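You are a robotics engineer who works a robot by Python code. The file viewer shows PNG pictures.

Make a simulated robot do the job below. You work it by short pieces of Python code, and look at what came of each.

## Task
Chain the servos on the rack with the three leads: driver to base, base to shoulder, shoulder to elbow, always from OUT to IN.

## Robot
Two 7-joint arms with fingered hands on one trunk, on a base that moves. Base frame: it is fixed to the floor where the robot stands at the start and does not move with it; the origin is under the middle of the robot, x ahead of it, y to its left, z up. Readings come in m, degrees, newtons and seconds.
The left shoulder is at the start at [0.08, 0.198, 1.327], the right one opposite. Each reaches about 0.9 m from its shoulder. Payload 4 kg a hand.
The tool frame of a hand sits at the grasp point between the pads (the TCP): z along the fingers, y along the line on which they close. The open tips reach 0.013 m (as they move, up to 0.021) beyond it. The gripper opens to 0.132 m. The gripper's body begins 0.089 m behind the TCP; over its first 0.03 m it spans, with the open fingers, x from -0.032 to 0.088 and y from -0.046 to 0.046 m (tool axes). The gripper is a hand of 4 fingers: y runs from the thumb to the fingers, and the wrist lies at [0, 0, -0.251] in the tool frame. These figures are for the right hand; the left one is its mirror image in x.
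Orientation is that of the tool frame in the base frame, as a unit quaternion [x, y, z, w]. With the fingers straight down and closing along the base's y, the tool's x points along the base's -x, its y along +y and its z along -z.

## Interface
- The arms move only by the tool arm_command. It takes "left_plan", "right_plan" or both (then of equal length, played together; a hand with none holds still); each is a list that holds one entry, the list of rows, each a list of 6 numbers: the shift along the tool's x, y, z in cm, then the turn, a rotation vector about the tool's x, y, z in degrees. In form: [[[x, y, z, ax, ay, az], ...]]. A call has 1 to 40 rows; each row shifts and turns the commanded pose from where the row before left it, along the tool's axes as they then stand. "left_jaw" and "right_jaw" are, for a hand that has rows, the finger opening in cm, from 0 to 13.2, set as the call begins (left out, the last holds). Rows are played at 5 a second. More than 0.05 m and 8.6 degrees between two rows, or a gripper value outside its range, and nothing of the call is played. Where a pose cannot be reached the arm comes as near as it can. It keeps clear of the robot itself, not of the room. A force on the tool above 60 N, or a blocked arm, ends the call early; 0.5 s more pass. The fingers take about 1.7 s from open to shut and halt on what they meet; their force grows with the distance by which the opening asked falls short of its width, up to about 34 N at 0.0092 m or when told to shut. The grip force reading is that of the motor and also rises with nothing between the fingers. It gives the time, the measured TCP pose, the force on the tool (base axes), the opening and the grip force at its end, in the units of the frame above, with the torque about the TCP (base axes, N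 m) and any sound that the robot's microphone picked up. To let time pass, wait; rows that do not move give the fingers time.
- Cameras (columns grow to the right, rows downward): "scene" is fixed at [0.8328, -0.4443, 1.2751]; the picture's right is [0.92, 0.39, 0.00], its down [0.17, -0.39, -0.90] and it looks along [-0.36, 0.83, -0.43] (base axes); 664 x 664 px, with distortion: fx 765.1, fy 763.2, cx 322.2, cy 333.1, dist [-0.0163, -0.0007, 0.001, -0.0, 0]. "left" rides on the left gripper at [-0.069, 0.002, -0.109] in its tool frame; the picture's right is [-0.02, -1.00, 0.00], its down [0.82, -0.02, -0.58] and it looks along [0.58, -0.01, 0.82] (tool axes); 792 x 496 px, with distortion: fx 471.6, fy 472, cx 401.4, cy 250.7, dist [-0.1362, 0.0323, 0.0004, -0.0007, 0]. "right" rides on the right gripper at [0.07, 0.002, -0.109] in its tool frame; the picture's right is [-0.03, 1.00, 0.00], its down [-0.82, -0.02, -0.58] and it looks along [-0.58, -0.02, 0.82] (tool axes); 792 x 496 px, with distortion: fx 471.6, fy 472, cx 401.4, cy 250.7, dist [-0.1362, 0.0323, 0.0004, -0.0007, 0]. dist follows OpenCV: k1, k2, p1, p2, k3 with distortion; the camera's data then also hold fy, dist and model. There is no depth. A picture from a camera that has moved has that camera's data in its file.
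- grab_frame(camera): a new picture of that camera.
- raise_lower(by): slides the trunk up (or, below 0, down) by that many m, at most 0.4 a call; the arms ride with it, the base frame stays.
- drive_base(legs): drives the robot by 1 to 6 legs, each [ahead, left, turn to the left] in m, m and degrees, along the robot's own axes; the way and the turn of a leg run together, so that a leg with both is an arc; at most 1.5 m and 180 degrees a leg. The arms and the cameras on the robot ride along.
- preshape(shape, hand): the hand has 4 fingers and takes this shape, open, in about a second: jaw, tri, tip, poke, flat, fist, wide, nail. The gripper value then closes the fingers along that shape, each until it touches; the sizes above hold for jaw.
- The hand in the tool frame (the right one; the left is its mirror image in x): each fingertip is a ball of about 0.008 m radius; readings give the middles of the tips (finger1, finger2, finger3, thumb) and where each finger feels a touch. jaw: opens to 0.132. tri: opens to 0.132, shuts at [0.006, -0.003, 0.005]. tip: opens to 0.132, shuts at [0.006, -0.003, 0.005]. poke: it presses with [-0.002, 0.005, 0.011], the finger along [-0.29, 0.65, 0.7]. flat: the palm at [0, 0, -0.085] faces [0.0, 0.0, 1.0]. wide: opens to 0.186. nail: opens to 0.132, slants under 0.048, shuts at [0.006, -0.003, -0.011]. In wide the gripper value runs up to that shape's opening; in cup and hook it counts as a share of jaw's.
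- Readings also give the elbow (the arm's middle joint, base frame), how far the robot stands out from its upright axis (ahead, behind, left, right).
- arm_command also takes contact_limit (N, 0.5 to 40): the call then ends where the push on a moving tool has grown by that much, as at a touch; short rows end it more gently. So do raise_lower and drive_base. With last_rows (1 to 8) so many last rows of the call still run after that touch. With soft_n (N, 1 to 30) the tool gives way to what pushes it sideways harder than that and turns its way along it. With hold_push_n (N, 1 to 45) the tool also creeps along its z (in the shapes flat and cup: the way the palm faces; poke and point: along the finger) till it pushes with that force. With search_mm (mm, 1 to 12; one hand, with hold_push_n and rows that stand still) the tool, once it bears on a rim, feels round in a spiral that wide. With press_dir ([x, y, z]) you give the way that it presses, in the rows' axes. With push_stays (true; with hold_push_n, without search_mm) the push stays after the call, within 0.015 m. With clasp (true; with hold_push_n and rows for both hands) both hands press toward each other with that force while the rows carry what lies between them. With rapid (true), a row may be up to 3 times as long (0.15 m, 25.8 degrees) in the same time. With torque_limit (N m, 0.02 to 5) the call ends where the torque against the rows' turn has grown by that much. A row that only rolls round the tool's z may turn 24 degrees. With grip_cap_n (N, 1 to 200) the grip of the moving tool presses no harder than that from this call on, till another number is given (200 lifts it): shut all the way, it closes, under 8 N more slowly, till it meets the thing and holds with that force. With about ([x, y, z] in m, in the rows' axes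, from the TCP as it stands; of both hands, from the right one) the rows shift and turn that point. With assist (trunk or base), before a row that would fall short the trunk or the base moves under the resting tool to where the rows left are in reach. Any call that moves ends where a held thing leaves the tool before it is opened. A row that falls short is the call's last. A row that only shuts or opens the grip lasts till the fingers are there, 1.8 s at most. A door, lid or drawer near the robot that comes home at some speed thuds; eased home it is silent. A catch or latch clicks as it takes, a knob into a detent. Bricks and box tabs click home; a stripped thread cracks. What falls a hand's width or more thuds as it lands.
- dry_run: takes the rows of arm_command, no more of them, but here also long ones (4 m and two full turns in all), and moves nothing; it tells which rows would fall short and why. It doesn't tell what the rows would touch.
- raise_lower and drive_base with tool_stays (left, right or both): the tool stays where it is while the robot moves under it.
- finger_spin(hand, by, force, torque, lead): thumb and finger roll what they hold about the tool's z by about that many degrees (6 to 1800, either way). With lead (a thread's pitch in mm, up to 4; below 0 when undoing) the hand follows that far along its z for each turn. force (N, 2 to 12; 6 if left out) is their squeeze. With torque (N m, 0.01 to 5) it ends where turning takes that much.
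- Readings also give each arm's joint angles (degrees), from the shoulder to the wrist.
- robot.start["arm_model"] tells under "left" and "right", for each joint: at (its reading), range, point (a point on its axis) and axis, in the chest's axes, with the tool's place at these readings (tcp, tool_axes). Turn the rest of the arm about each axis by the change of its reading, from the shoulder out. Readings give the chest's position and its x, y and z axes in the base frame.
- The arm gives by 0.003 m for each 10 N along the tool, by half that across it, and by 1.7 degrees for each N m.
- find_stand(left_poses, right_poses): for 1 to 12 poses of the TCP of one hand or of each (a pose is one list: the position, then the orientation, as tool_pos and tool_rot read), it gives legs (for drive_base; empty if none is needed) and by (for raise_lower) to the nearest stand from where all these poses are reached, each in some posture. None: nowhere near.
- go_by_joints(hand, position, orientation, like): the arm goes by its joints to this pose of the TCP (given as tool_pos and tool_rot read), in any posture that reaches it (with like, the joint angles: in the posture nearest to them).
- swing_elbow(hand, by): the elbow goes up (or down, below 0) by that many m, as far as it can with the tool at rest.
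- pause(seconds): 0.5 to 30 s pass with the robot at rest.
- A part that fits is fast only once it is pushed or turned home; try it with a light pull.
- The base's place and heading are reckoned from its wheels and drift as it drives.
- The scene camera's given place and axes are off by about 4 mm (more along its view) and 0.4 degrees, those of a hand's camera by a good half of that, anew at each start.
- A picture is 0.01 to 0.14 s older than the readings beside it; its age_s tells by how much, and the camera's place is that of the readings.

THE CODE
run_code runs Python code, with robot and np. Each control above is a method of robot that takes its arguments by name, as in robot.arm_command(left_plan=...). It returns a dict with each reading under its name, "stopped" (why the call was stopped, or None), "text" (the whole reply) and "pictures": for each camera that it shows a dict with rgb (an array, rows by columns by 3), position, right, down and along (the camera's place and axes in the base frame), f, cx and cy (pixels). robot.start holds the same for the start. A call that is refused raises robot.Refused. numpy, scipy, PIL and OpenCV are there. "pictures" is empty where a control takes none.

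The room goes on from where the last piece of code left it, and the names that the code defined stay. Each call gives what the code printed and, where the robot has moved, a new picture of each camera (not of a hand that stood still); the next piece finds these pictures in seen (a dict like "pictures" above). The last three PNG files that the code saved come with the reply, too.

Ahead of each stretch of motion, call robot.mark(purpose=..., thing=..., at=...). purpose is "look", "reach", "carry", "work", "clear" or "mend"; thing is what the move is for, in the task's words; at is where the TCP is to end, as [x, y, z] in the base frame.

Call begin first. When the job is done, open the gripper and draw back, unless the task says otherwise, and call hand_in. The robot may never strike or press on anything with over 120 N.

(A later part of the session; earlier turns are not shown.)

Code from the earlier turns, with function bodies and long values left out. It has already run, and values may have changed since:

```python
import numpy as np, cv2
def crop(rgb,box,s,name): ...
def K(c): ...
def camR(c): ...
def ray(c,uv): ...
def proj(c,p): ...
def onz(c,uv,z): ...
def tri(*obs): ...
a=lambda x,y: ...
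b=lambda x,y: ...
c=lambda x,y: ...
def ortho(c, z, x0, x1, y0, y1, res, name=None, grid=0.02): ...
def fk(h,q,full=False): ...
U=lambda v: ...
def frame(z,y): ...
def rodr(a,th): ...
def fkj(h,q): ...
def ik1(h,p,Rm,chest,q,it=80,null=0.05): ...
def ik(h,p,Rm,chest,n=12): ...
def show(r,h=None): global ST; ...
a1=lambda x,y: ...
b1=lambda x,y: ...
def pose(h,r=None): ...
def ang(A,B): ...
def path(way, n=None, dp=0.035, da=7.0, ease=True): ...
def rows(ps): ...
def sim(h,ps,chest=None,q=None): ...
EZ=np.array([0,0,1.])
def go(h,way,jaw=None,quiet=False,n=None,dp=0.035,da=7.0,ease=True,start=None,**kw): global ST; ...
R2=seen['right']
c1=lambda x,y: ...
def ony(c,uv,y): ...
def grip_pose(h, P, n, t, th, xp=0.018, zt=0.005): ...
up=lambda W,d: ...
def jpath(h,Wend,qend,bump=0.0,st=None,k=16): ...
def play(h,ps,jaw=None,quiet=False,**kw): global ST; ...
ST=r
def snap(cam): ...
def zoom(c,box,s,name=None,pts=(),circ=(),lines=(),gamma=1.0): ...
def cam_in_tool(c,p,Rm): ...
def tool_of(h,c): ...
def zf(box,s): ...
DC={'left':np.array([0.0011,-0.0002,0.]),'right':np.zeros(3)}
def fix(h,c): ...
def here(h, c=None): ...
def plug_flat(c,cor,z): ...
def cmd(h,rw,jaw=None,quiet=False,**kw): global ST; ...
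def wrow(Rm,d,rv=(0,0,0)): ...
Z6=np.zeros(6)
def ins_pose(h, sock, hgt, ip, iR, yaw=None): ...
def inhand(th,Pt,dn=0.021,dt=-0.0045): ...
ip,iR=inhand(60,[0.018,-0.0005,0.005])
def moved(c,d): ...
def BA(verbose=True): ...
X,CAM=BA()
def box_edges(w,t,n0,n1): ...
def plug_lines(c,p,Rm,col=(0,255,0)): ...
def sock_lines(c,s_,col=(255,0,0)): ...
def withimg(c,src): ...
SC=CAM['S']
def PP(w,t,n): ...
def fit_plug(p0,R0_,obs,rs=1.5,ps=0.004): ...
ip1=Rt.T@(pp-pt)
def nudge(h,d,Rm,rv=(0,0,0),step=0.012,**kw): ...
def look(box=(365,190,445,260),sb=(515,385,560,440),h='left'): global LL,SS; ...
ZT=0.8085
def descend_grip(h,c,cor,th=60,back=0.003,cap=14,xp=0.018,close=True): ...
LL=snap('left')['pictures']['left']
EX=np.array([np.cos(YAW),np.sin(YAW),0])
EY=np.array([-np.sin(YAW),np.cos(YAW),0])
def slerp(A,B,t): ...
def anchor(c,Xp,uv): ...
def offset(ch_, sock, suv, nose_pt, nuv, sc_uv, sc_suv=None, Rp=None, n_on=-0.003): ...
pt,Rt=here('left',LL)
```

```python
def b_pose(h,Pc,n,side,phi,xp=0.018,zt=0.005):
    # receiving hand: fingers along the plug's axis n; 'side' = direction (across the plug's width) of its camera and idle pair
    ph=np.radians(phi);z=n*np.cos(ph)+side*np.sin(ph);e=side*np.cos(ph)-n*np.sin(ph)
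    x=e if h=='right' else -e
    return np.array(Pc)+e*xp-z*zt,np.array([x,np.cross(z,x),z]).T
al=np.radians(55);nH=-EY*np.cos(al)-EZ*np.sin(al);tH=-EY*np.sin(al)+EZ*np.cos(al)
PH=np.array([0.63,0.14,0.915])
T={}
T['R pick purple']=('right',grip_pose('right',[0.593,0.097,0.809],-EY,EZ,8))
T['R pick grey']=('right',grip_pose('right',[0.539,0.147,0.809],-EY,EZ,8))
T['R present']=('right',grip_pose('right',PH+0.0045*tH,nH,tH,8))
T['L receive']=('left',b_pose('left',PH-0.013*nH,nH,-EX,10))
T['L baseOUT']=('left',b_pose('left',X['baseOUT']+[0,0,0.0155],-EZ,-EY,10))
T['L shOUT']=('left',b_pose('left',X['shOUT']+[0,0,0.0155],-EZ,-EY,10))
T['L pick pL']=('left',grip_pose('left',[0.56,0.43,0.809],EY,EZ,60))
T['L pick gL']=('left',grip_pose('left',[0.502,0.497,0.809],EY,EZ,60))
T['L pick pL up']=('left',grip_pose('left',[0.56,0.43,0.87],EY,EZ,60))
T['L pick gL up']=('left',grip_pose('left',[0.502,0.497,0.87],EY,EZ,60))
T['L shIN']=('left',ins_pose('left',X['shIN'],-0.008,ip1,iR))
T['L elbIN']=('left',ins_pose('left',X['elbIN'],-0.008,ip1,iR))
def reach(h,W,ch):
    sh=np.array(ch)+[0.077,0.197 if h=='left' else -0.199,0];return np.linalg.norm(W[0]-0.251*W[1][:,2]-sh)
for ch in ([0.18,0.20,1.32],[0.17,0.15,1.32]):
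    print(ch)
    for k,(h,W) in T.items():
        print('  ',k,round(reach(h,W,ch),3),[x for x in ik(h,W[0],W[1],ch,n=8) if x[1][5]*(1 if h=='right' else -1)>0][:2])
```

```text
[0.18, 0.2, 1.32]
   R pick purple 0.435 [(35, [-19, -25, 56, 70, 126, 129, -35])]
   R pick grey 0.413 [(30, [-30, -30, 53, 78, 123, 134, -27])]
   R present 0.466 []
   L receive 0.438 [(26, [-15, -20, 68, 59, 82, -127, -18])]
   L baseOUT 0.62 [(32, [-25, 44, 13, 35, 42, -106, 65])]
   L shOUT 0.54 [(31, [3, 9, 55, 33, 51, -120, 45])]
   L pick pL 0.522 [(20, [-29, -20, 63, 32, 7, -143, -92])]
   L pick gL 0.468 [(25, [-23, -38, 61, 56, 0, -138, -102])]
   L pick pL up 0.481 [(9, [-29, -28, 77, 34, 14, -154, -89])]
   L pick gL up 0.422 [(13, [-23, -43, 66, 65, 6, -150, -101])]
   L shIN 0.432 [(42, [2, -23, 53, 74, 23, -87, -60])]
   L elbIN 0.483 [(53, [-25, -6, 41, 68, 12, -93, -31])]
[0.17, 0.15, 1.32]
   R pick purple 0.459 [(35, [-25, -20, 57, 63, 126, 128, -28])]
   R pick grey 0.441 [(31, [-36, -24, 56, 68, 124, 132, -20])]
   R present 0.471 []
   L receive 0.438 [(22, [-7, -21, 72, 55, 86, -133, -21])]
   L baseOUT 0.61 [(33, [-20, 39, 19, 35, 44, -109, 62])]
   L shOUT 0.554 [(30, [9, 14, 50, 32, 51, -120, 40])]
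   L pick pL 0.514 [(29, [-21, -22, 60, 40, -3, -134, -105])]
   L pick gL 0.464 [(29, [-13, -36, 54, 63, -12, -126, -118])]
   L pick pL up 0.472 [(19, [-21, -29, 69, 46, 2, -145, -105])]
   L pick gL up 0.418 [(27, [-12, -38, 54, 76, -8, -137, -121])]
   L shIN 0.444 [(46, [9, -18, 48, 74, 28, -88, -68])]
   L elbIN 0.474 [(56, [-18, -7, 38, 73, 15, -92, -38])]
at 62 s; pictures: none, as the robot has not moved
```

```python
ch=np.array([0.175,0.17,1.32])
def HO(PH,psi,al,thA=8,phi=10):
    ps_=np.radians(psi);al=np.radians(al)
    hd=-EY*np.cos(ps_)-EX*np.sin(ps_);side=-EX*np.cos(ps_)+EY*np.sin(ps_)
    n=hd*np.cos(al)-EZ*np.sin(al);t=hd*np.sin(al)+EZ*np.cos(al)
    return n,t,side
qA=ik('right',*T['R pick purple'][1],ch,n=8);qA=[x for x in qA if x[1][5]>0][0][1]
for PH in ([0.62,0.16,0.915],[0.60,0.22,0.915]):
  for psi in (0,20,40,60):
    for al in (30,45,60):
        n,t,side=HO(PH,psi,al)
        A=grip_pose('right',np.array(PH)+0.0045*t,n,t,8);out=[]
        qa,ea=ik1('right',A[0],A[1],ch,qA,60)
        for sd in (1,-1):
            B=b_pose('left',np.array(PH)-0.013*n,n,side*sd,10)
            qb,eb=ik1('left',B[0],B[1],ch,[-15,-15,65,55,70,-125,-20 if sd==1 else 130],60);out.append((qb.round(0).astype(int).tolist(),round(eb)))
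        print(PH,psi,al,qa.round(0).astype(int).tolist(),round(ea),out)
```

```text
[0.62, 0.16, 0.915] 0 30 [-11, -16, 58, 72, 147, 143, -42] 0 [([4, -24, 62, 57, 106, -126, -40], 0), ([4, -34, 59, 72, 89, -99, 128], 0)]
[0.62, 0.16, 0.915] 0 45 [-3, -8, 38, 83, 164, 142, -44] 0 [([-2, -25, 68, 60, 94, -130, -28], 0), ([-4, -36, 66, 75, 73, -102, 140], 0)]
[0.62, 0.16, 0.915] 0 60 [5, 9, 1, 100, 164, 143, -46] 101 [([-10, -24, 75, 56, 84, -135, -16], 0), ([-13, -35, 73, 72, 59, -109, 151], 0)]
[0.62, 0.16, 0.915] 20 30 [-13, -17, 47, 90, 148, 138, -17] 0 [([2, -6, 67, 25, 114, -145, -44], 0), ([4, -20, 70, 41, 100, -118, 122], 0)]
[0.62, 0.16, 0.915] 20 45 [-4, -6, 15, 111, 164, 130, -16] 32 [([-4, -12, 76, 31, 101, -144, -38], 0), ([-2, -25, 75, 50, 86, -117, 128], 0)]
[0.62, 0.16, 0.915] 20 60 [6, -3, 0, 119, 164, 124, -19] 171 [([-11, -14, 81, 34, 89, -144, -30], 0), ([-10, -27, 78, 56, 71, -119, 136], 0)]
[0.62, 0.16, 0.915] 40 30 [-17, -19, 40, 101, 146, 132, 9] 0 [([-3, 21, 54, 2, 117, -161, -49], 2), ([0, 3, 62, 20, 108, -136, 119], 0)]
[0.62, 0.16, 0.915] 40 45 [-10, -16, 16, 120, 164, 113, 14] 32 [([-7, 9, 70, 8, 103, -155, -47], 0), ([-4, -8, 74, 28, 93, -131, 120], 0)]
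[0.62, 0.16, 0.915] 40 60 [0, -17, 2, 130, 164, 99, 10] 184 [([-13, 0, 79, 16, 90, -152, -43], 0), ([-11, -15, 79, 38, 78, -129, 123], 0)]
[0.62, 0.16, 0.915] 60 30 [-24, -21, 39, 105, 140, 127, 35] 0 [([-9, 74, -13, 2, 96, -152, -78], 1), ([-5, 30, 42, 3, 110, -149, 112], 0)]
[0.62, 0.16, 0.915] 60 45 [-21, -25, 23, 120, 159, 99, 46] 0 [([-12, 29, 53, 2, 104, -164, -55], 31), ([-8, 12, 64, 12, 98, -144, 112], 0)]
[0.62, 0.16, 0.915] 60 60 [-18, -28, 9, 128, 164, 70, 50] 87 [([-17, 13, 73, 4, 86, -157, -58], 0), ([-13, -2, 76, 24, 83, -138, 111], 0)]
[0.6, 0.22, 0.915] 0 30 [-21, -14, 52, 77, 149, 140, -31] 0 [([14, -30, 71, 51, 113, -139, -39], 0), ([16, -38, 62, 72, 97, -112, 127], 0)]
[0.6, 0.22, 0.915] 0 45 [-12, -1, 20, 98, 164, 138, -31] 16 [([7, -32, 75, 59, 101, -140, -28], 0), ([8, -40, 66, 79, 82, -113, 137], 0)]
[0.6, 0.22, 0.915] 0 60 [-3, 6, -1, 107, 164, 134, -33] 143 [([-2, -33, 80, 59, 90, -143, -18], 0), ([-3, -40, 72, 80, 67, -116, 147], 0)]
[0.6, 0.22, 0.915] 20 30 [-23, -15, 43, 93, 148, 134, -5] 0 [([10, -11, 78, 14, 119, -155, -44], 0), ([13, -25, 75, 39, 106, -129, 123], 0)]
[0.6, 0.22, 0.915] 20 45 [-15, -7, 13, 114, 164, 122, -2] 40 [([4, -19, 85, 26, 105, -152, -39], 0), ([7, -30, 78, 52, 92, -127, 127], 0)]
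[0.6, 0.22, 0.915] 20 60 [-5, -7, 0, 122, 164, 113, -6] 186 [([-3, -24, 89, 35, 93, -151, -32], 0), ([-2, -34, 79, 62, 77, -127, 133], 0)]
[0.6, 0.22, 0.915] 40 30 [-29, -17, 39, 101, 144, 128, 20] 0 [([4, 15, 70, 2, 129, -164, -42], 120), ([8, -3, 71, 14, 112, -146, 120], 0)]
[0.6, 0.22, 0.915] 40 45 [-23, -18, 20, 118, 164, 106, 28] 12 [([0, 1, 82, 2, 106, -162, -48], 3), ([3, -15, 81, 27, 98, -140, 119], 0)]
[0.6, 0.22, 0.915] 40 60 [-16, -19, 4, 129, 164, 86, 27] 157 [([-6, -11, 91, 14, 92, -157, -46], 0), ([-3, -24, 84, 42, 84, -136, 121], 0)]
[0.6, 0.22, 0.915] 60 30 [-36, -19, 39, 102, 136, 125, 46] 0 [([-40, 51, 95, 2, 41, -164, 172], 929), ([1, 21, 54, 2, 119, -164, 121], 9)]
[0.6, 0.22, 0.915] 60 45 [-35, -24, 24, 118, 151, 98, 60] 0 [([-6, 19, 75, 2, 110, -164, -53], 150), ([-2, 4, 76, 7, 101, -151, 112], 0)]
[0.6, 0.22, 0.915] 60 60 [-35, -30, 16, 122, 163, 65, 72] 0 [([-11, 2, 86, 2, 88, -162, -59], 2), ([-6, -12, 85, 25, 87, -145, 110], 0)]
at 62 s; pictures: none, as the robot has not moved
```

```python
PH=np.array([0.615,0.12,0.895]);nH,tH,sH=HO(PH,0,35)
BH=b_pose('left',PH-0.013*nH,nH,sH,10)
SH=np.array([0.05,-0.098,0])
BW=(BH[0]-0.13*BH[1][:,2]-0.02*EX,BH[1])
st=here('left',LL);tgt=(BW[0]-SH,BW[1])
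way=[st,(st[0]-0.018*EX+0.014*EZ,st[1]),(st[0]-0.06*EX+0.05*EZ,slerp(st[1],tgt[1],0.1)),tgt]
ps=path(way,dp=0.03);print(len(ps),tgt[0]);print(sim('left',ps).round(0)[::3])
d=robot.dry_run(left_plan=[rows(ps)]);print(d['text'])
print('leg',onz(R2,(372,50),0.0))
if 'every row' in d['text']:
    robot.mark(purpose='clear',thing='plug in base IN',at=list(map(float,tgt[0])))
    r=cmd('left',[wrow(st[1],-0.001*EZ)],jaw=2.2,quiet=True)
    look(box=(355,170,455,320),sb=(505,470,555,530))
    r=play('left',ps)
```

```text
14 [0.5381 0.338  0.9805]
[[ -37.   33.   16.   44.    4.  -85.  -20.    0.]
 [ -39.   16.   36.   51.   15.  -98.  -17.    0.]
 [ -31.   -7.   61.   57.   40. -105.  -21.    0.]
 [ -14.  -22.   65.   72.   75. -120.  -23.    0.]
 [  10.  -31.   76.   60.  113. -144.  -23.    0.]]
every row is in reach
left fingertips at the last pose, as now bent (base frame): [[0.519, 0.332, 0.984], [0.555, 0.326, 0.986], [0.554, 0.34, 0.968], [0.517, 0.338, 0.976]]
leg [0.5823 0.056  0.    ]
tool from camera [0.7645 0.1435 0.8579]
time: 66.1
left_tool_pos: [0.539, 0.3356, 0.9793]
left_tool_rot: [0.885, 0.002, -0.048, 0.462]
left_wrist_force: [-0.4, -0.2, 0.5]
left_wrist_torque: [0.0, 0.01, -0.01]
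left_width: 0.0221
left_grip_force: 0.1
left_shape: tip
left_fingertips: [[-0.0176, 0.017, 0.0048], [0.0178, 0.019, 0.0059], [0.018, -0.019, 0.0045], [-0.0184, -0.0193, 0.0049]]
left_joint angles: [12.1, -25.9, 65.7, 68.2, 123.8, -152.9, -14.2]
left_elbow: [0.2634, 0.48, 1.0617]
left joints allow a turn about the tool's z of: [170.0, -200.0]
chest position: [0.1255, 0.2665, 1.3198]
stopped: None err mm [ 0.9 -2.4 -1.2] deg 0.76
at 66 s; pictures: scene, left, a.png
```

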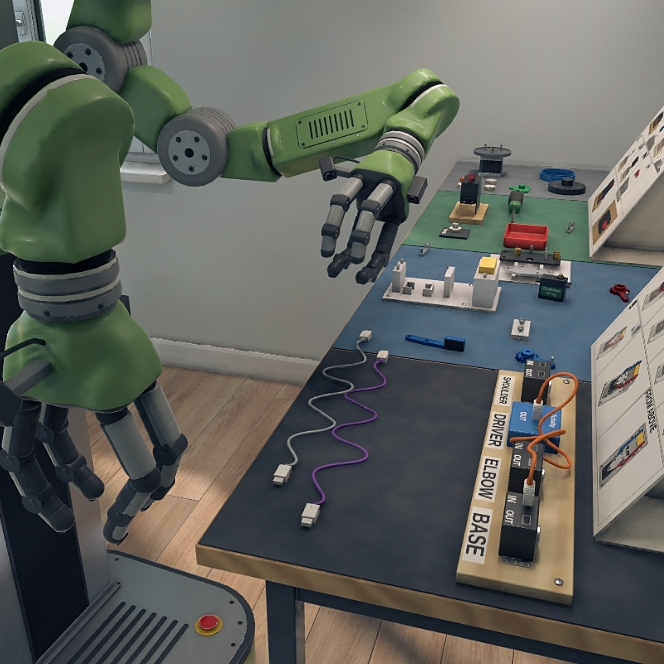

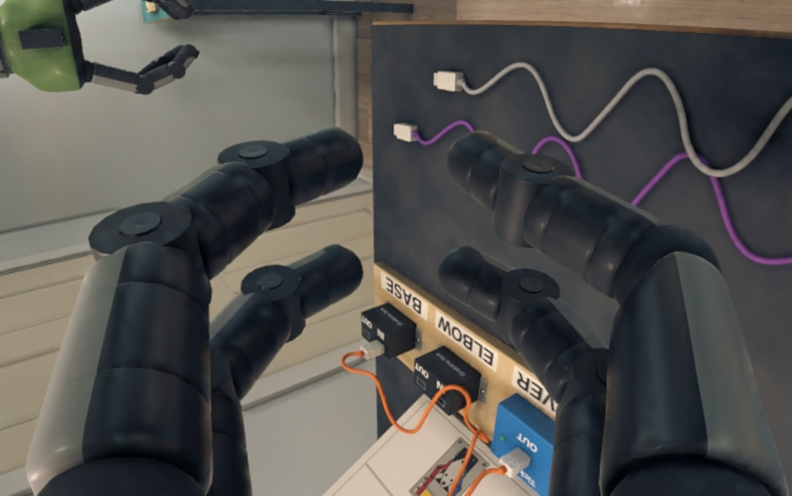

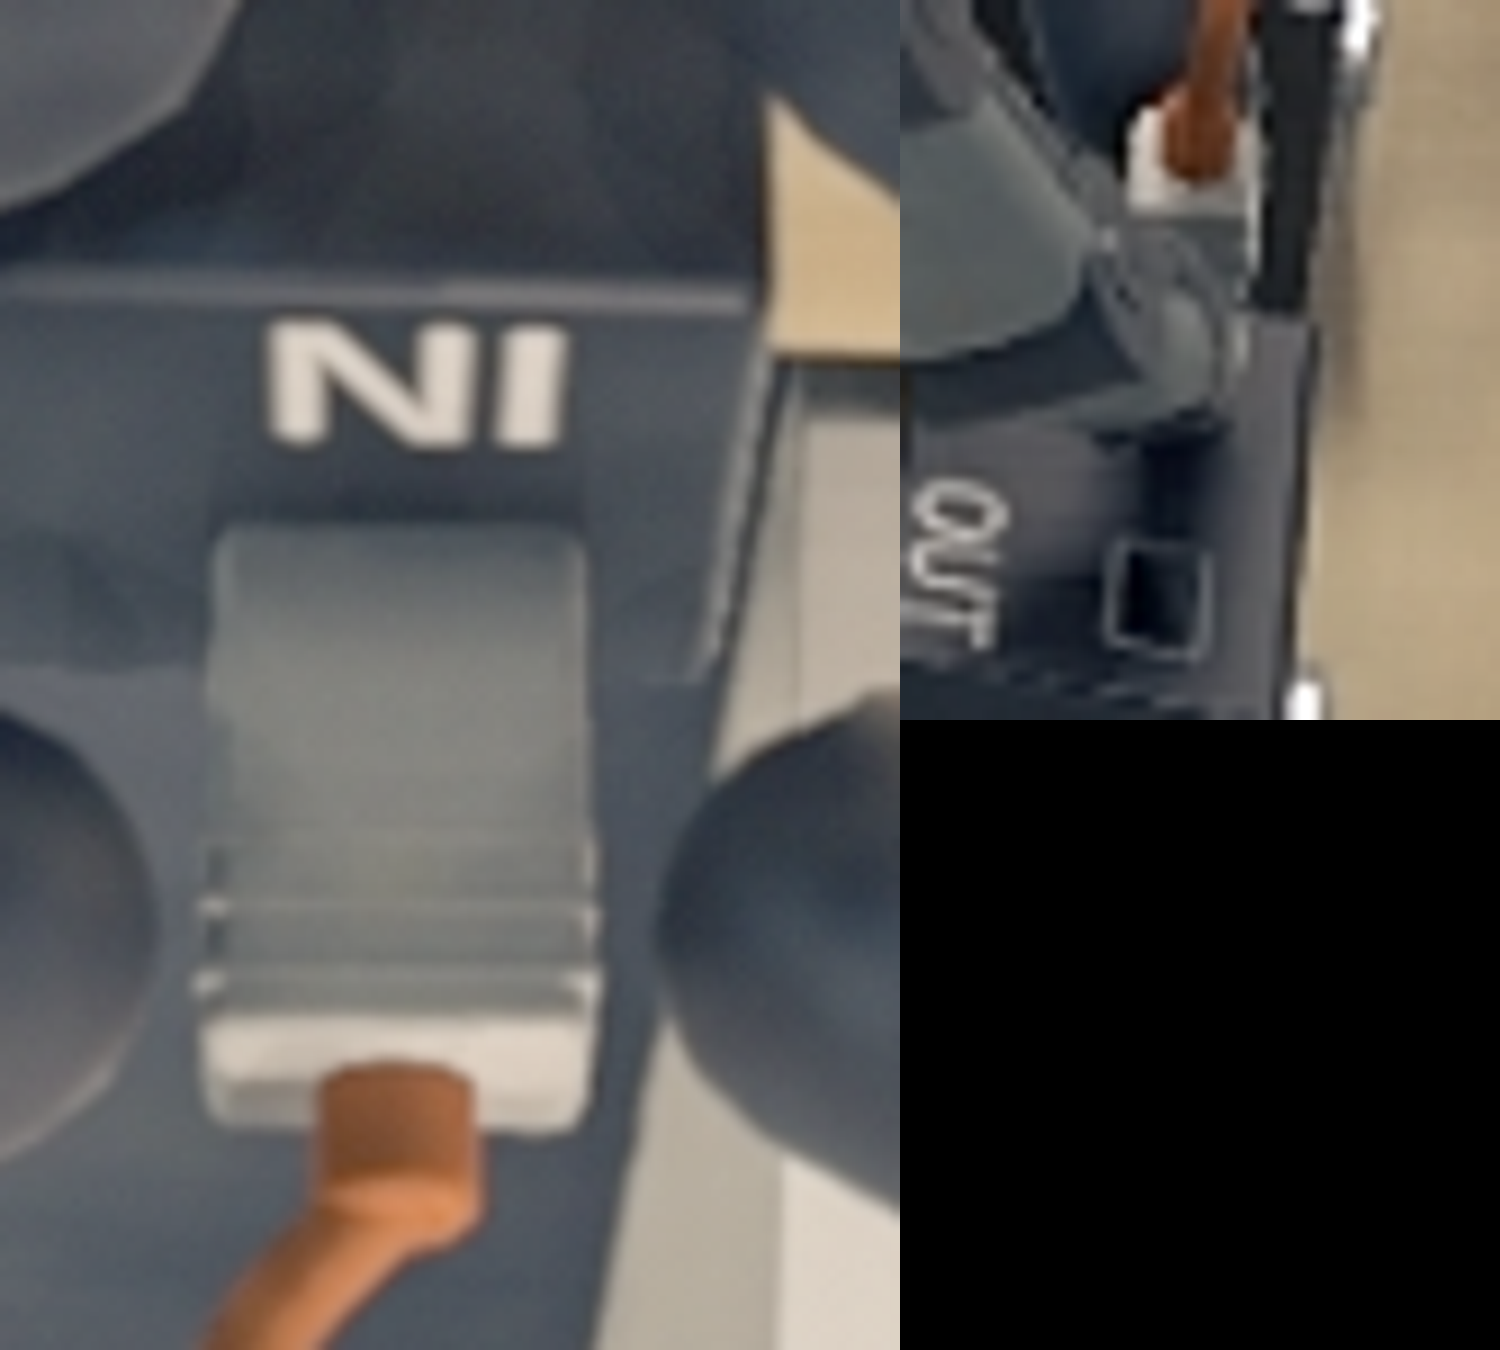

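```python
Lpre=seen['left']
robot.mark(purpose='reach',thing='purple lead',at=[0.58,-0.20,0.945])
r=robot.drive_base(legs=[[0.05,-0.098,0]]);show(r);CMD={}
LL=snap('left')['pictures']['left'];SS=snap('scene')['pictures']['scene']
zoom(SS,(485,350,595,570),5,'a.png',gamma=0.8)
zoom(Lpre,(330,270,580,496),4.5,'b.png',gamma=0.7)
```

```text
time: 68.0
left_tool_pos: [0.5888, 0.2366, 0.9787]
left_tool_rot: [0.886, 0.002, -0.048, 0.461]
left_wrist_force: [0.7, 0.5, 0.1]
left_wrist_torque: [-0.01, -0.01, -0.01]
left_width: 0.0221
left_grip_force: 0.1
left_shape: tip
left_fingertips: [[-0.0176, 0.017, 0.0048], [0.0178, 0.019, 0.0059], [0.018, -0.019, 0.0045], [-0.0184, -0.0193, 0.0049]]
left_joint angles: [12.0, -26.0, 65.6, 68.4, 123.6, -152.7, -14.3]
left_elbow: [0.3143, 0.3814, 1.0609]
right_tool_pos: [0.5811, -0.2013, 0.9435]
right_tool_rot: [0.744, -0.668, -0.001, 0.001]
right_wrist_force: [0.6, 0.6, -0.1]
right_wrist_torque: [0.03, 0.02, 0.01]
right_width: 0.0238
right_grip_force: 0.2
right_shape: tip
right_fingertips: [[0.0183, 0.0201, 0.005], [-0.0181, 0.0191, 0.0045], [-0.0184, -0.0187, 0.0046], [0.0185, -0.0196, 0.0047]]
right_joint angles: [28.2, -29.4, 82.7, 61.4, 115.8, 152.7, -98.3]
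right_elbow: [0.3174, -0.063, 1.1024]
trunk travel left (down, up): [-0.729, 0.111]
robot x, y, heading: [0.1731, 0.1703, 0.2]
stands out: [0.494, 0.275, 0.334, 0.467]
chest position: [0.1774, 0.1686, 1.319]
chest axes: [[1.0, 0.0041, -0.0021], [-0.0041, 1.0, 0.0013], [0.0021, -0.0013, 1.0]]
at 68 s; pictures: scene, right, left, a.png, b.png
```

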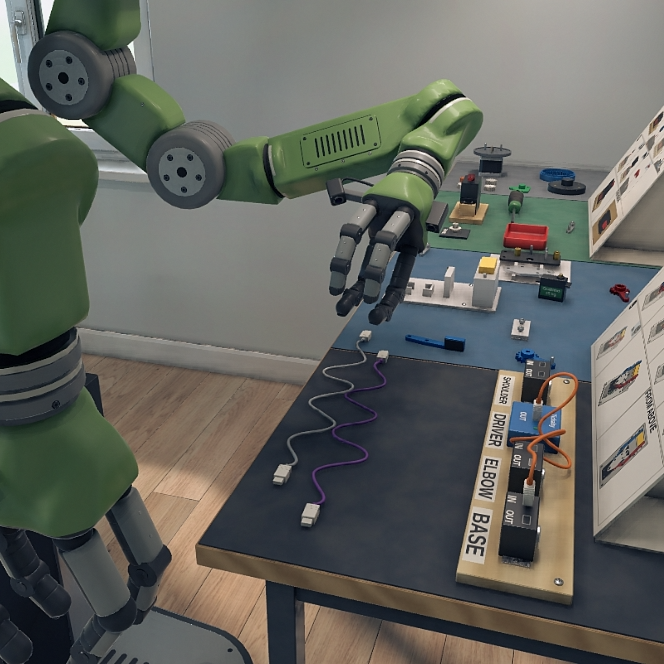

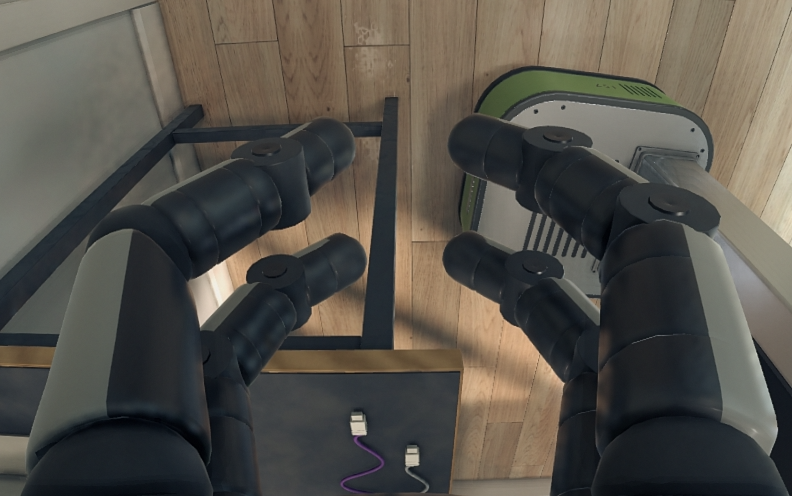

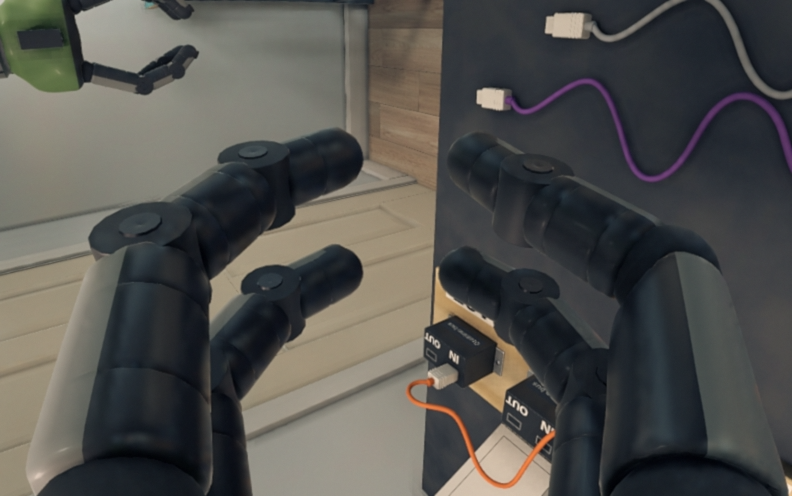

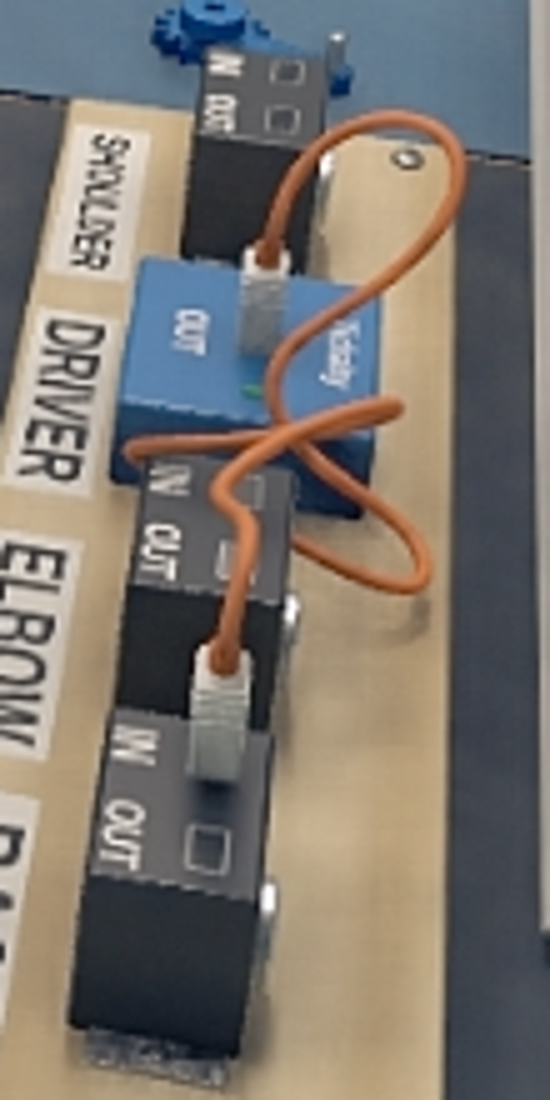

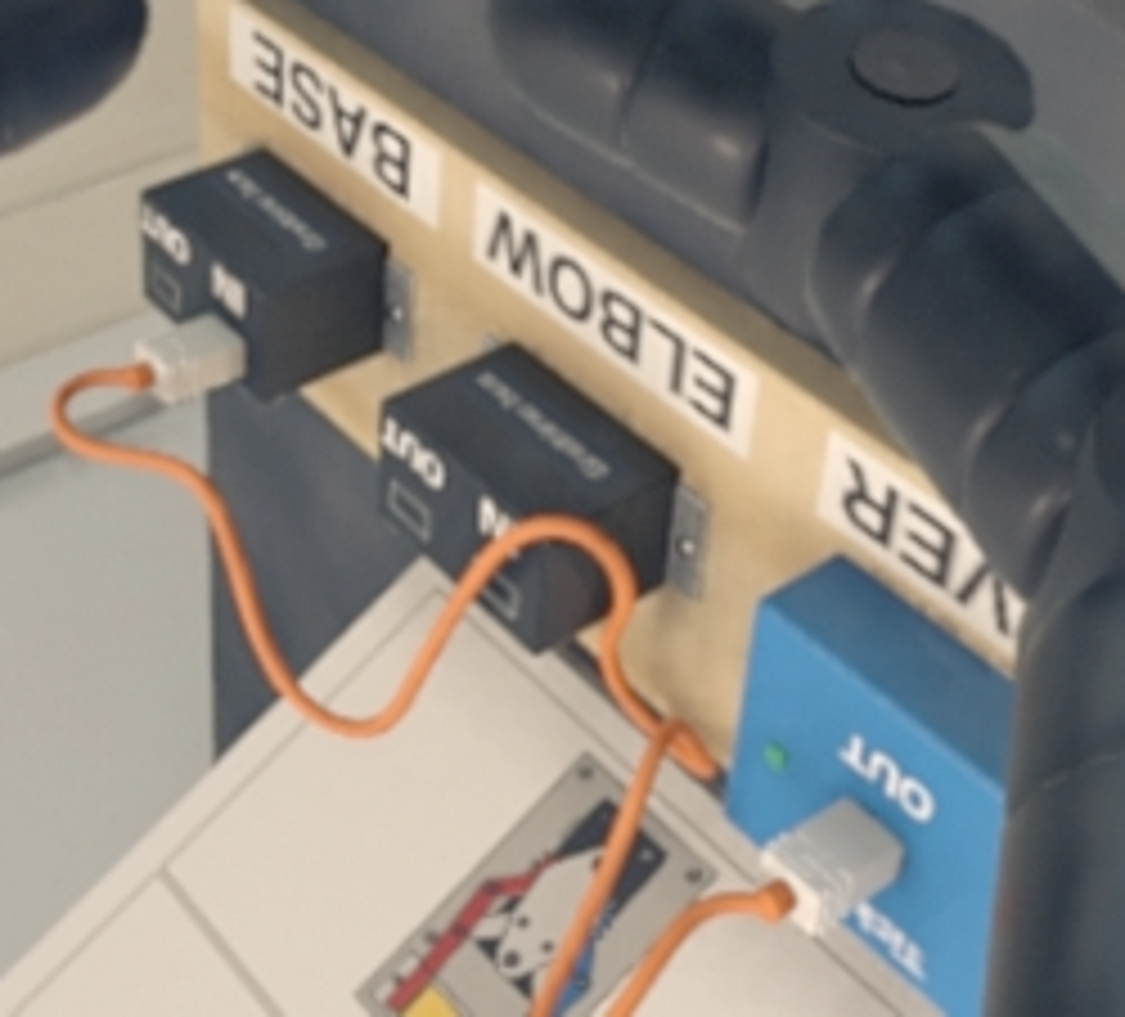

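```python
zoom(SS,(285,490,340,540),16,'a.png')
zoom(SS,(255,450,310,500),16,'b.png')
RR=seen['right']
p,Rm=here('right',RR);tips=p+np.array(ST['right_fingertips'])@Rm.T
cs=[(proj(RR,t),471.6*0.008/np.linalg.norm(t-RR['position'])) for t in tips]
zoom(RR,(280,100,530,310),4.5,'c.png',circ=cs,gamma=0.7)
```

```text
at 68 s; pictures: a.png, b.png, c.png
```

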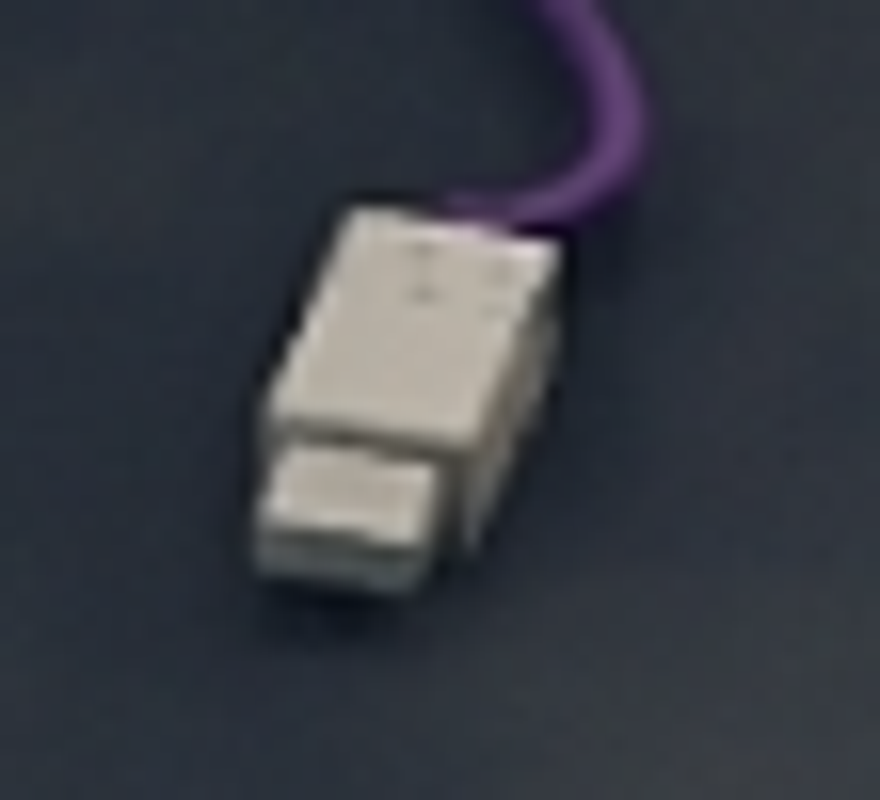

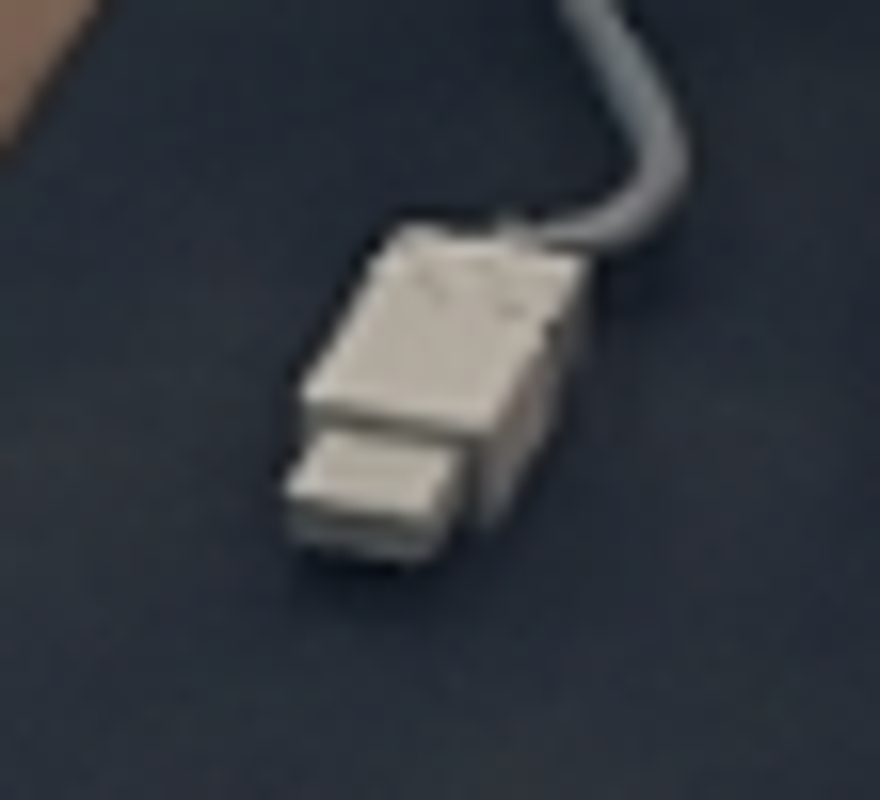

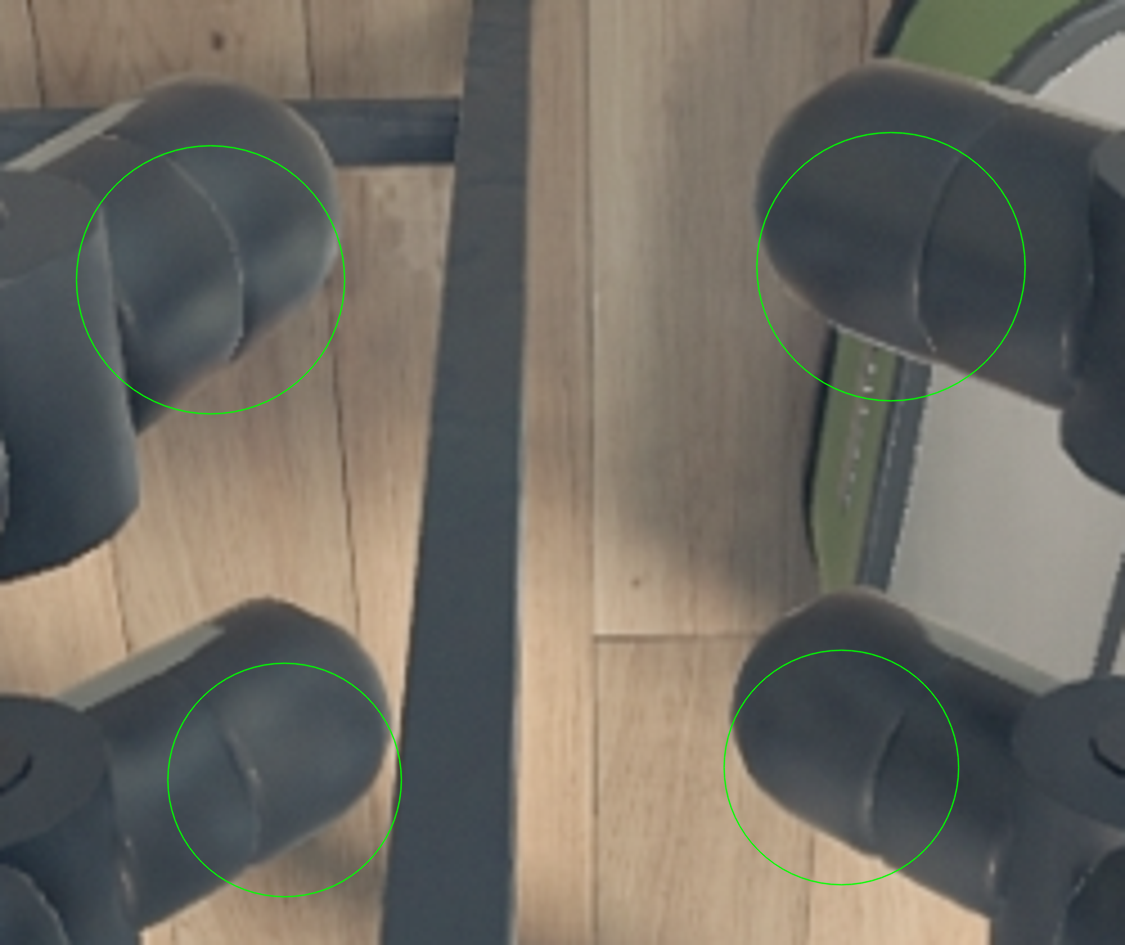

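```python
DC['right']=np.array([0.0001,0.0041,0.])
z2=zf((285,490),16)
pc,n=plug_flat(SC,[z2(*u) for u in [(266,415),(478,450),(563,240),(352,205)]],ZT+0.001)
z3=zf((255,450),16)
pcg,ng=plug_flat(SC,[z3(*u) for u in [(300,398),(488,435),(590,255),(400,222)]],ZT+0.001)
n=U(n*0.5-EY*0.5)
G3=grip_pose('right',np.r_[pc[:2],ZT]+0.0075*n,n,EZ,5)
st=here('right',RR)
way=[st,(G3[0]+[0,-0.035,0.06],G3[1]),up(G3,0.02)]
ps=path(way,dp=0.035);print(len(ps));print(sim('right',ps).round(0)[::3])
d=robot.dry_run(right_plan=[rows(ps)]);print(d['text'])
if 'every row' in d['text']:
    robot.mark(purpose='reach',thing='right plug of the purple lead',at=list(map(float,G3[0])))
    r=play('right',ps)
    RR=snap('right')['pictures']['right'];zoom(RR,(350,180,460,310),8,'a.png')
```

```text
plug centre [0.5918 0.105  0.8095] yaw -80.8 W 13.2 L 20.47
plug centre [0.5384 0.1537 0.8095] yaw -83.0 W 13.08 L 20.46
11
[[ 28. -29.  83.  60. 117. 151. -97.   0.]
 [ 13. -35.  81.  69. 115. 152. -83.   0.]
 [ -7. -33.  72.  73. 117. 147. -61.   0.]
 [-20. -24.  59.  71. 124. 136. -40.   0.]]
every row is in reach
right fingertips at the last pose, as now bent (base frame): [[0.576, 0.061, 0.834], [0.573, 0.096, 0.831], [0.61, 0.101, 0.831], [0.616, 0.066, 0.834]]
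time: 70.4
right_tool_pos: [0.595, 0.0826, 0.8362]
right_tool_rot: [0.753, -0.657, 0.031, 0.028]
right_wrist_force: [0.2, 0.2, -0.3]
right_wrist_torque: [0.0, -0.01, -0.03]
right_width: 0.0238
right_grip_force: 0.1
right_shape: tip
right_fingertips: [[0.0183, 0.0201, 0.005], [-0.0181, 0.0191, 0.0045], [-0.0184, -0.0187, 0.0046], [0.0185, -0.0196, 0.0047]]
right_joint angles: [-21.1, -22.1, 53.8, 73.3, 124.9, 134.6, -37.9]
right_elbow: [0.3071, -0.0075, 1.0425]
right joints allow a turn about the tool's z of: [230.0, -150.0]
chest position: [0.1773, 0.1694, 1.3234]
stopped: None err mm [-0.1  2.4  1.2] deg 0.29
at 70 s; pictures: scene, right, a.png
```

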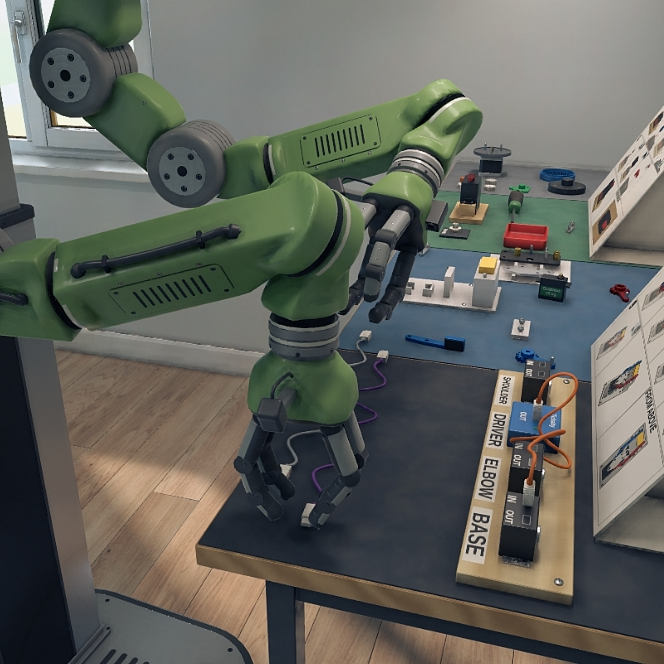

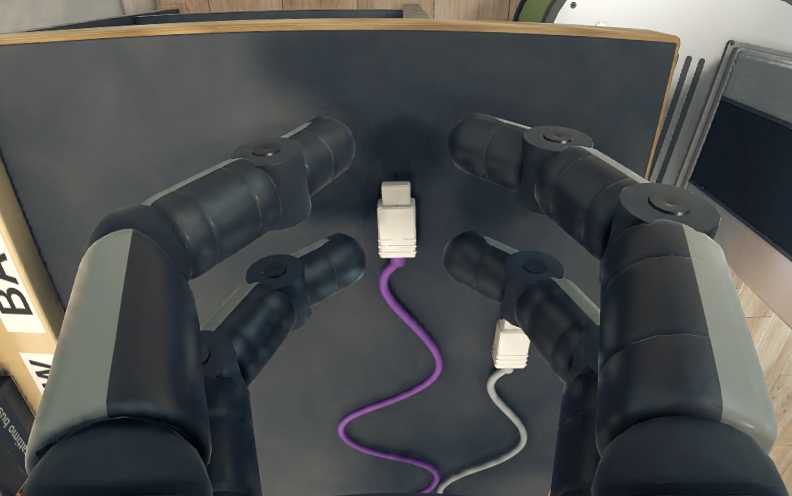

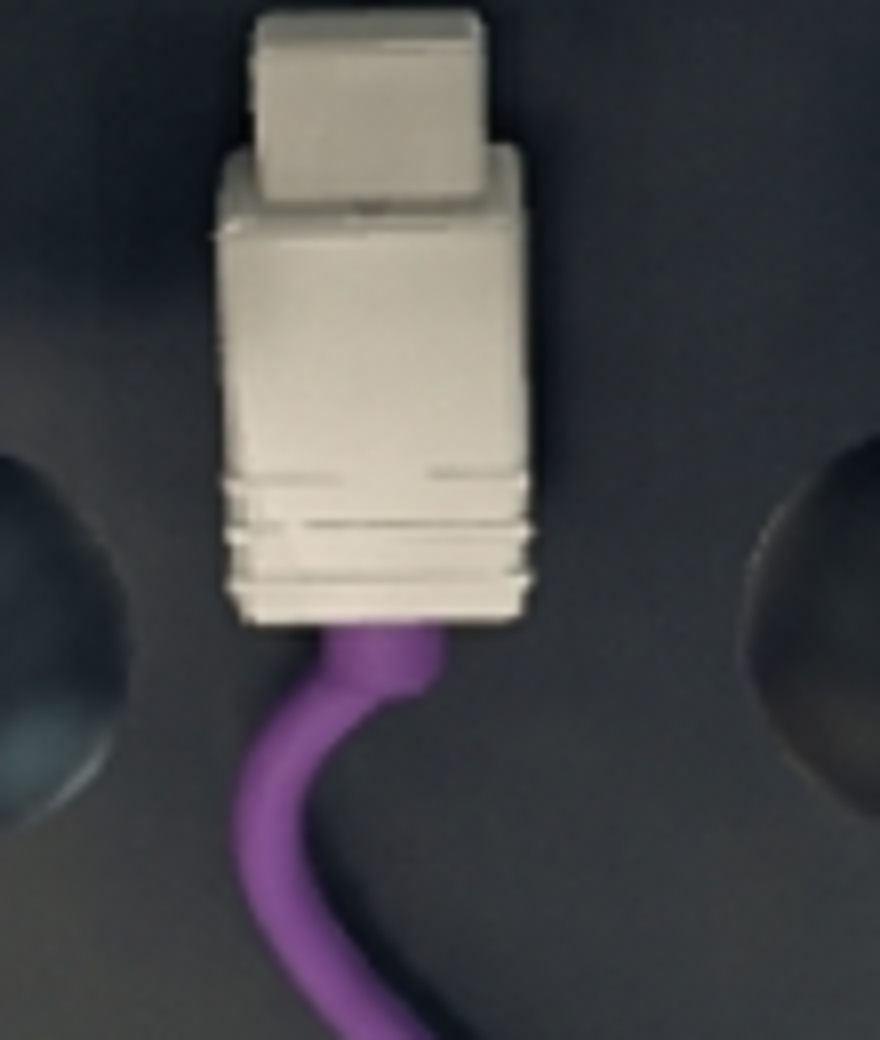

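```python
z_=zf((350,180),8)
cor=[z_(*u) for u in [(216,226),(528,218),(528,623),(234,626)]]
cf=fix('right',RR)
for zz in (0.806,0.8085,0.811): plug_flat(cf,cor,zz)
pc,n=plug_flat(cf,cor,ZT)
G3=grip_pose('right',np.r_[pc[:2],ZT+0.0005]+0.0072*n,n,EZ,5)
st=here('right',RR);print('delta mm',((G3[0]-st[0])*1000).round(1),round(ang(G3[1],st[1]),2))
ps=[st,up(G3,0.011)]+[up(G3,d) for d in (0.006,0.003,0.001,-0.0005,-0.002,-0.0035,-0.005)]
r=play('right',ps,contact_limit=3)
RR=snap('right')['pictures']['right'];zoom(RR,(350,205,460,335),8,'a.png')
```

```text
plug centre [0.5946 0.1031 0.806 ] yaw -82.8 W 13.21 L 19.9
plug centre [0.5947 0.1018 0.8085] yaw -82.8 W 12.98 L 19.55
plug centre [0.5948 0.1004 0.811 ] yaw -82.8 W 12.75 L 19.21
plug centre [0.5947 0.1018 0.8085] yaw -82.8 W 12.98 L 19.55
delta mm [  2.8  -4.7 -18.6] 0.5
time: 72.6
right_tool_pos: [0.5963, 0.0777, 0.8167]
right_tool_rot: [0.75, -0.66, 0.032, 0.029]
right_wrist_force: [0.1, -0.9, -0.3]
right_wrist_torque: [0.0, -0.01, -0.01]
right_width: 0.024
right_grip_force: 0.1
right_shape: tip
right_fingertips: [[0.0183, 0.0201, 0.005], [-0.0174, 0.02, 0.0045], [-0.0177, -0.0203, 0.0044], [0.0185, -0.0196, 0.0047]]
right_joint angles: [-20.2, -20.5, 49.9, 73.1, 128.0, 130.2, -35.1]
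right_elbow: [0.3072, -0.0072, 1.0374]
right joints allow a turn about the tool's z of: [220.0, -150.0]
chest position: [0.1774, 0.1694, 1.3234]
stopped in row 8 (right hand): the force on the tool changed by as much as was asked; the commanded pose now lies on the row's line, as far along as the tool got
stopped: stopped in row 8 (right hand): the force on the tool changed by as much as was asked; the commanded pose now lies on the row's line, as far along as the tool got err mm [-1.5  0.5  6.2] deg 0.14
at 73 s; pictures: scene, right, a.png
```

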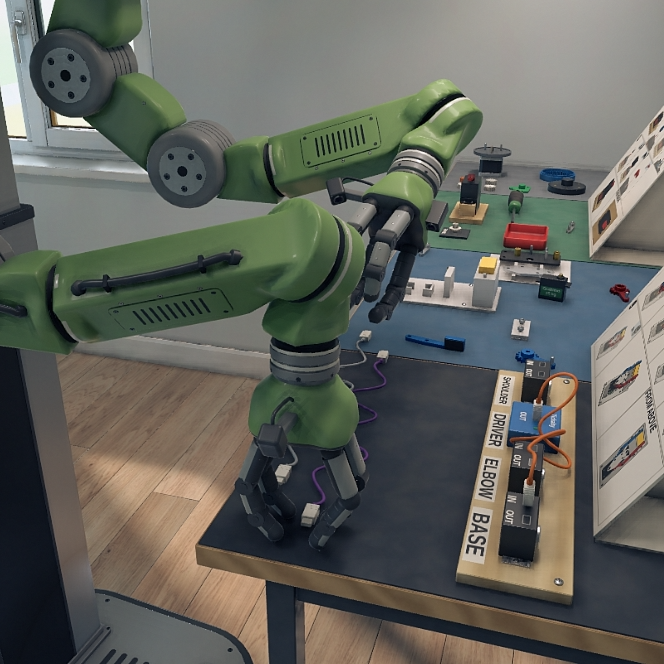

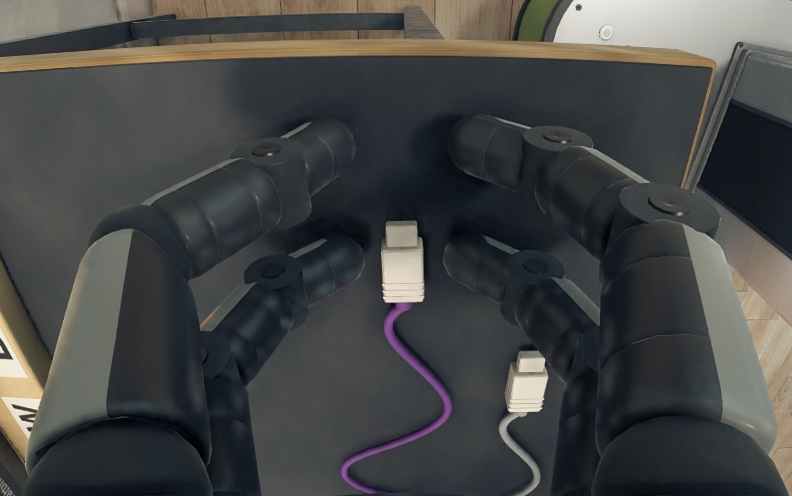

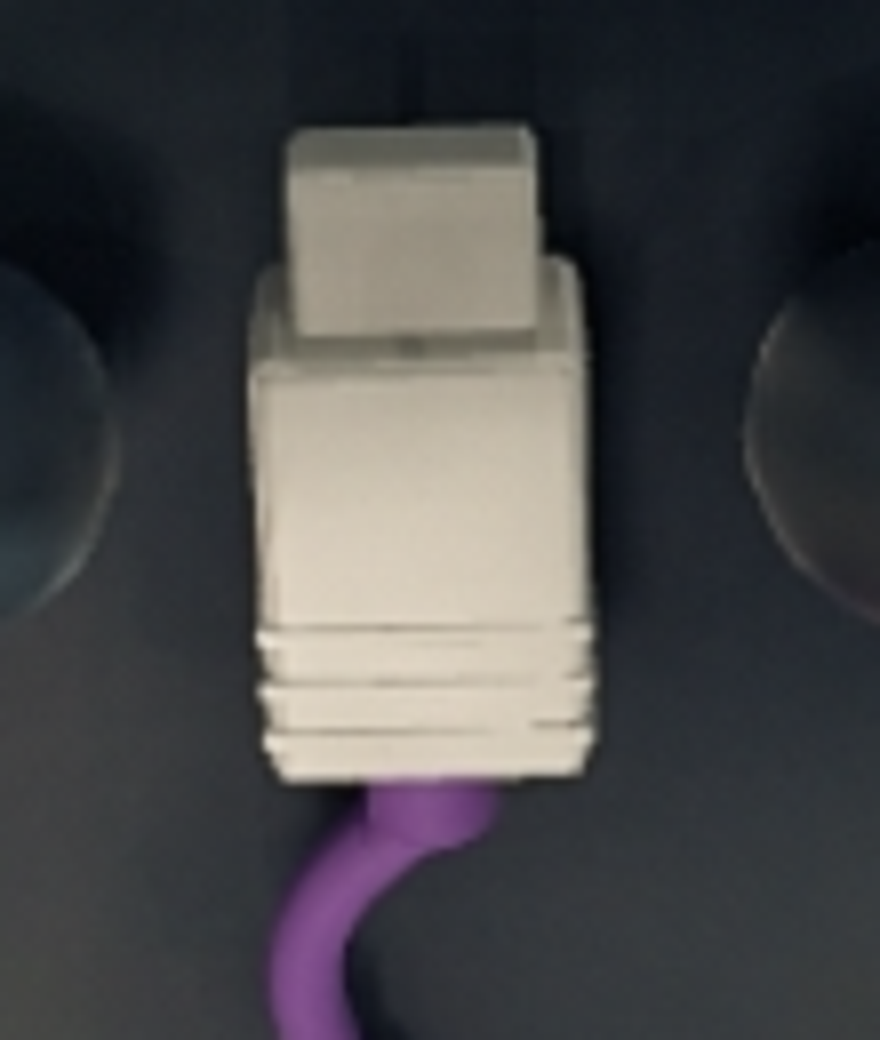

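```python
pt,Rt=here('right',RR)
r=cmd('right',[wrow(Rt,0.0004*EX-0.0008*EZ),Z6,Z6,Z6,Z6],jaw=0,grip_cap_n=14,hold_push_n=3,press_dir=Rt.T@-EZ)
RG=snap('right')['pictures']['right'];zoom(RG,(350,205,460,335),8,'a.png')
```

```text
time: 74.5
right_tool_pos: [0.5973, 0.0785, 0.8162]
right_tool_rot: [0.75, -0.66, 0.031, 0.029]
right_wrist_force: [0.2, -0.2, 3.2]
right_mean force: [-0.23, -0.31, 2.13]
right_wrist_torque: [0.01, 0.02, 0.03]
right_width: 0.003
right_grip_force: 14.4
right_shape: tip
right_fingertips: [[0.0183, 0.0065, 0.0037], [-0.0176, 0.012, 0.0047], [-0.0178, -0.0115, 0.0038], [0.0175, -0.0057, 0.004]]
right_touch: [-, [-0.0192, 0.0065, 0.0062], [-0.0185, -0.0071, 0.0053], -]
right_joint angles: [-20.1, -20.2, 49.5, 73.0, 128.3, 129.9, -34.9]
right_elbow: [0.3049, -0.0084, 1.0377]
right joints allow a turn about the tool's z of: [210.0, -150.0]
chest position: [0.1771, 0.1694, 1.3234]
at 75 s; pictures: scene, right, a.png
```

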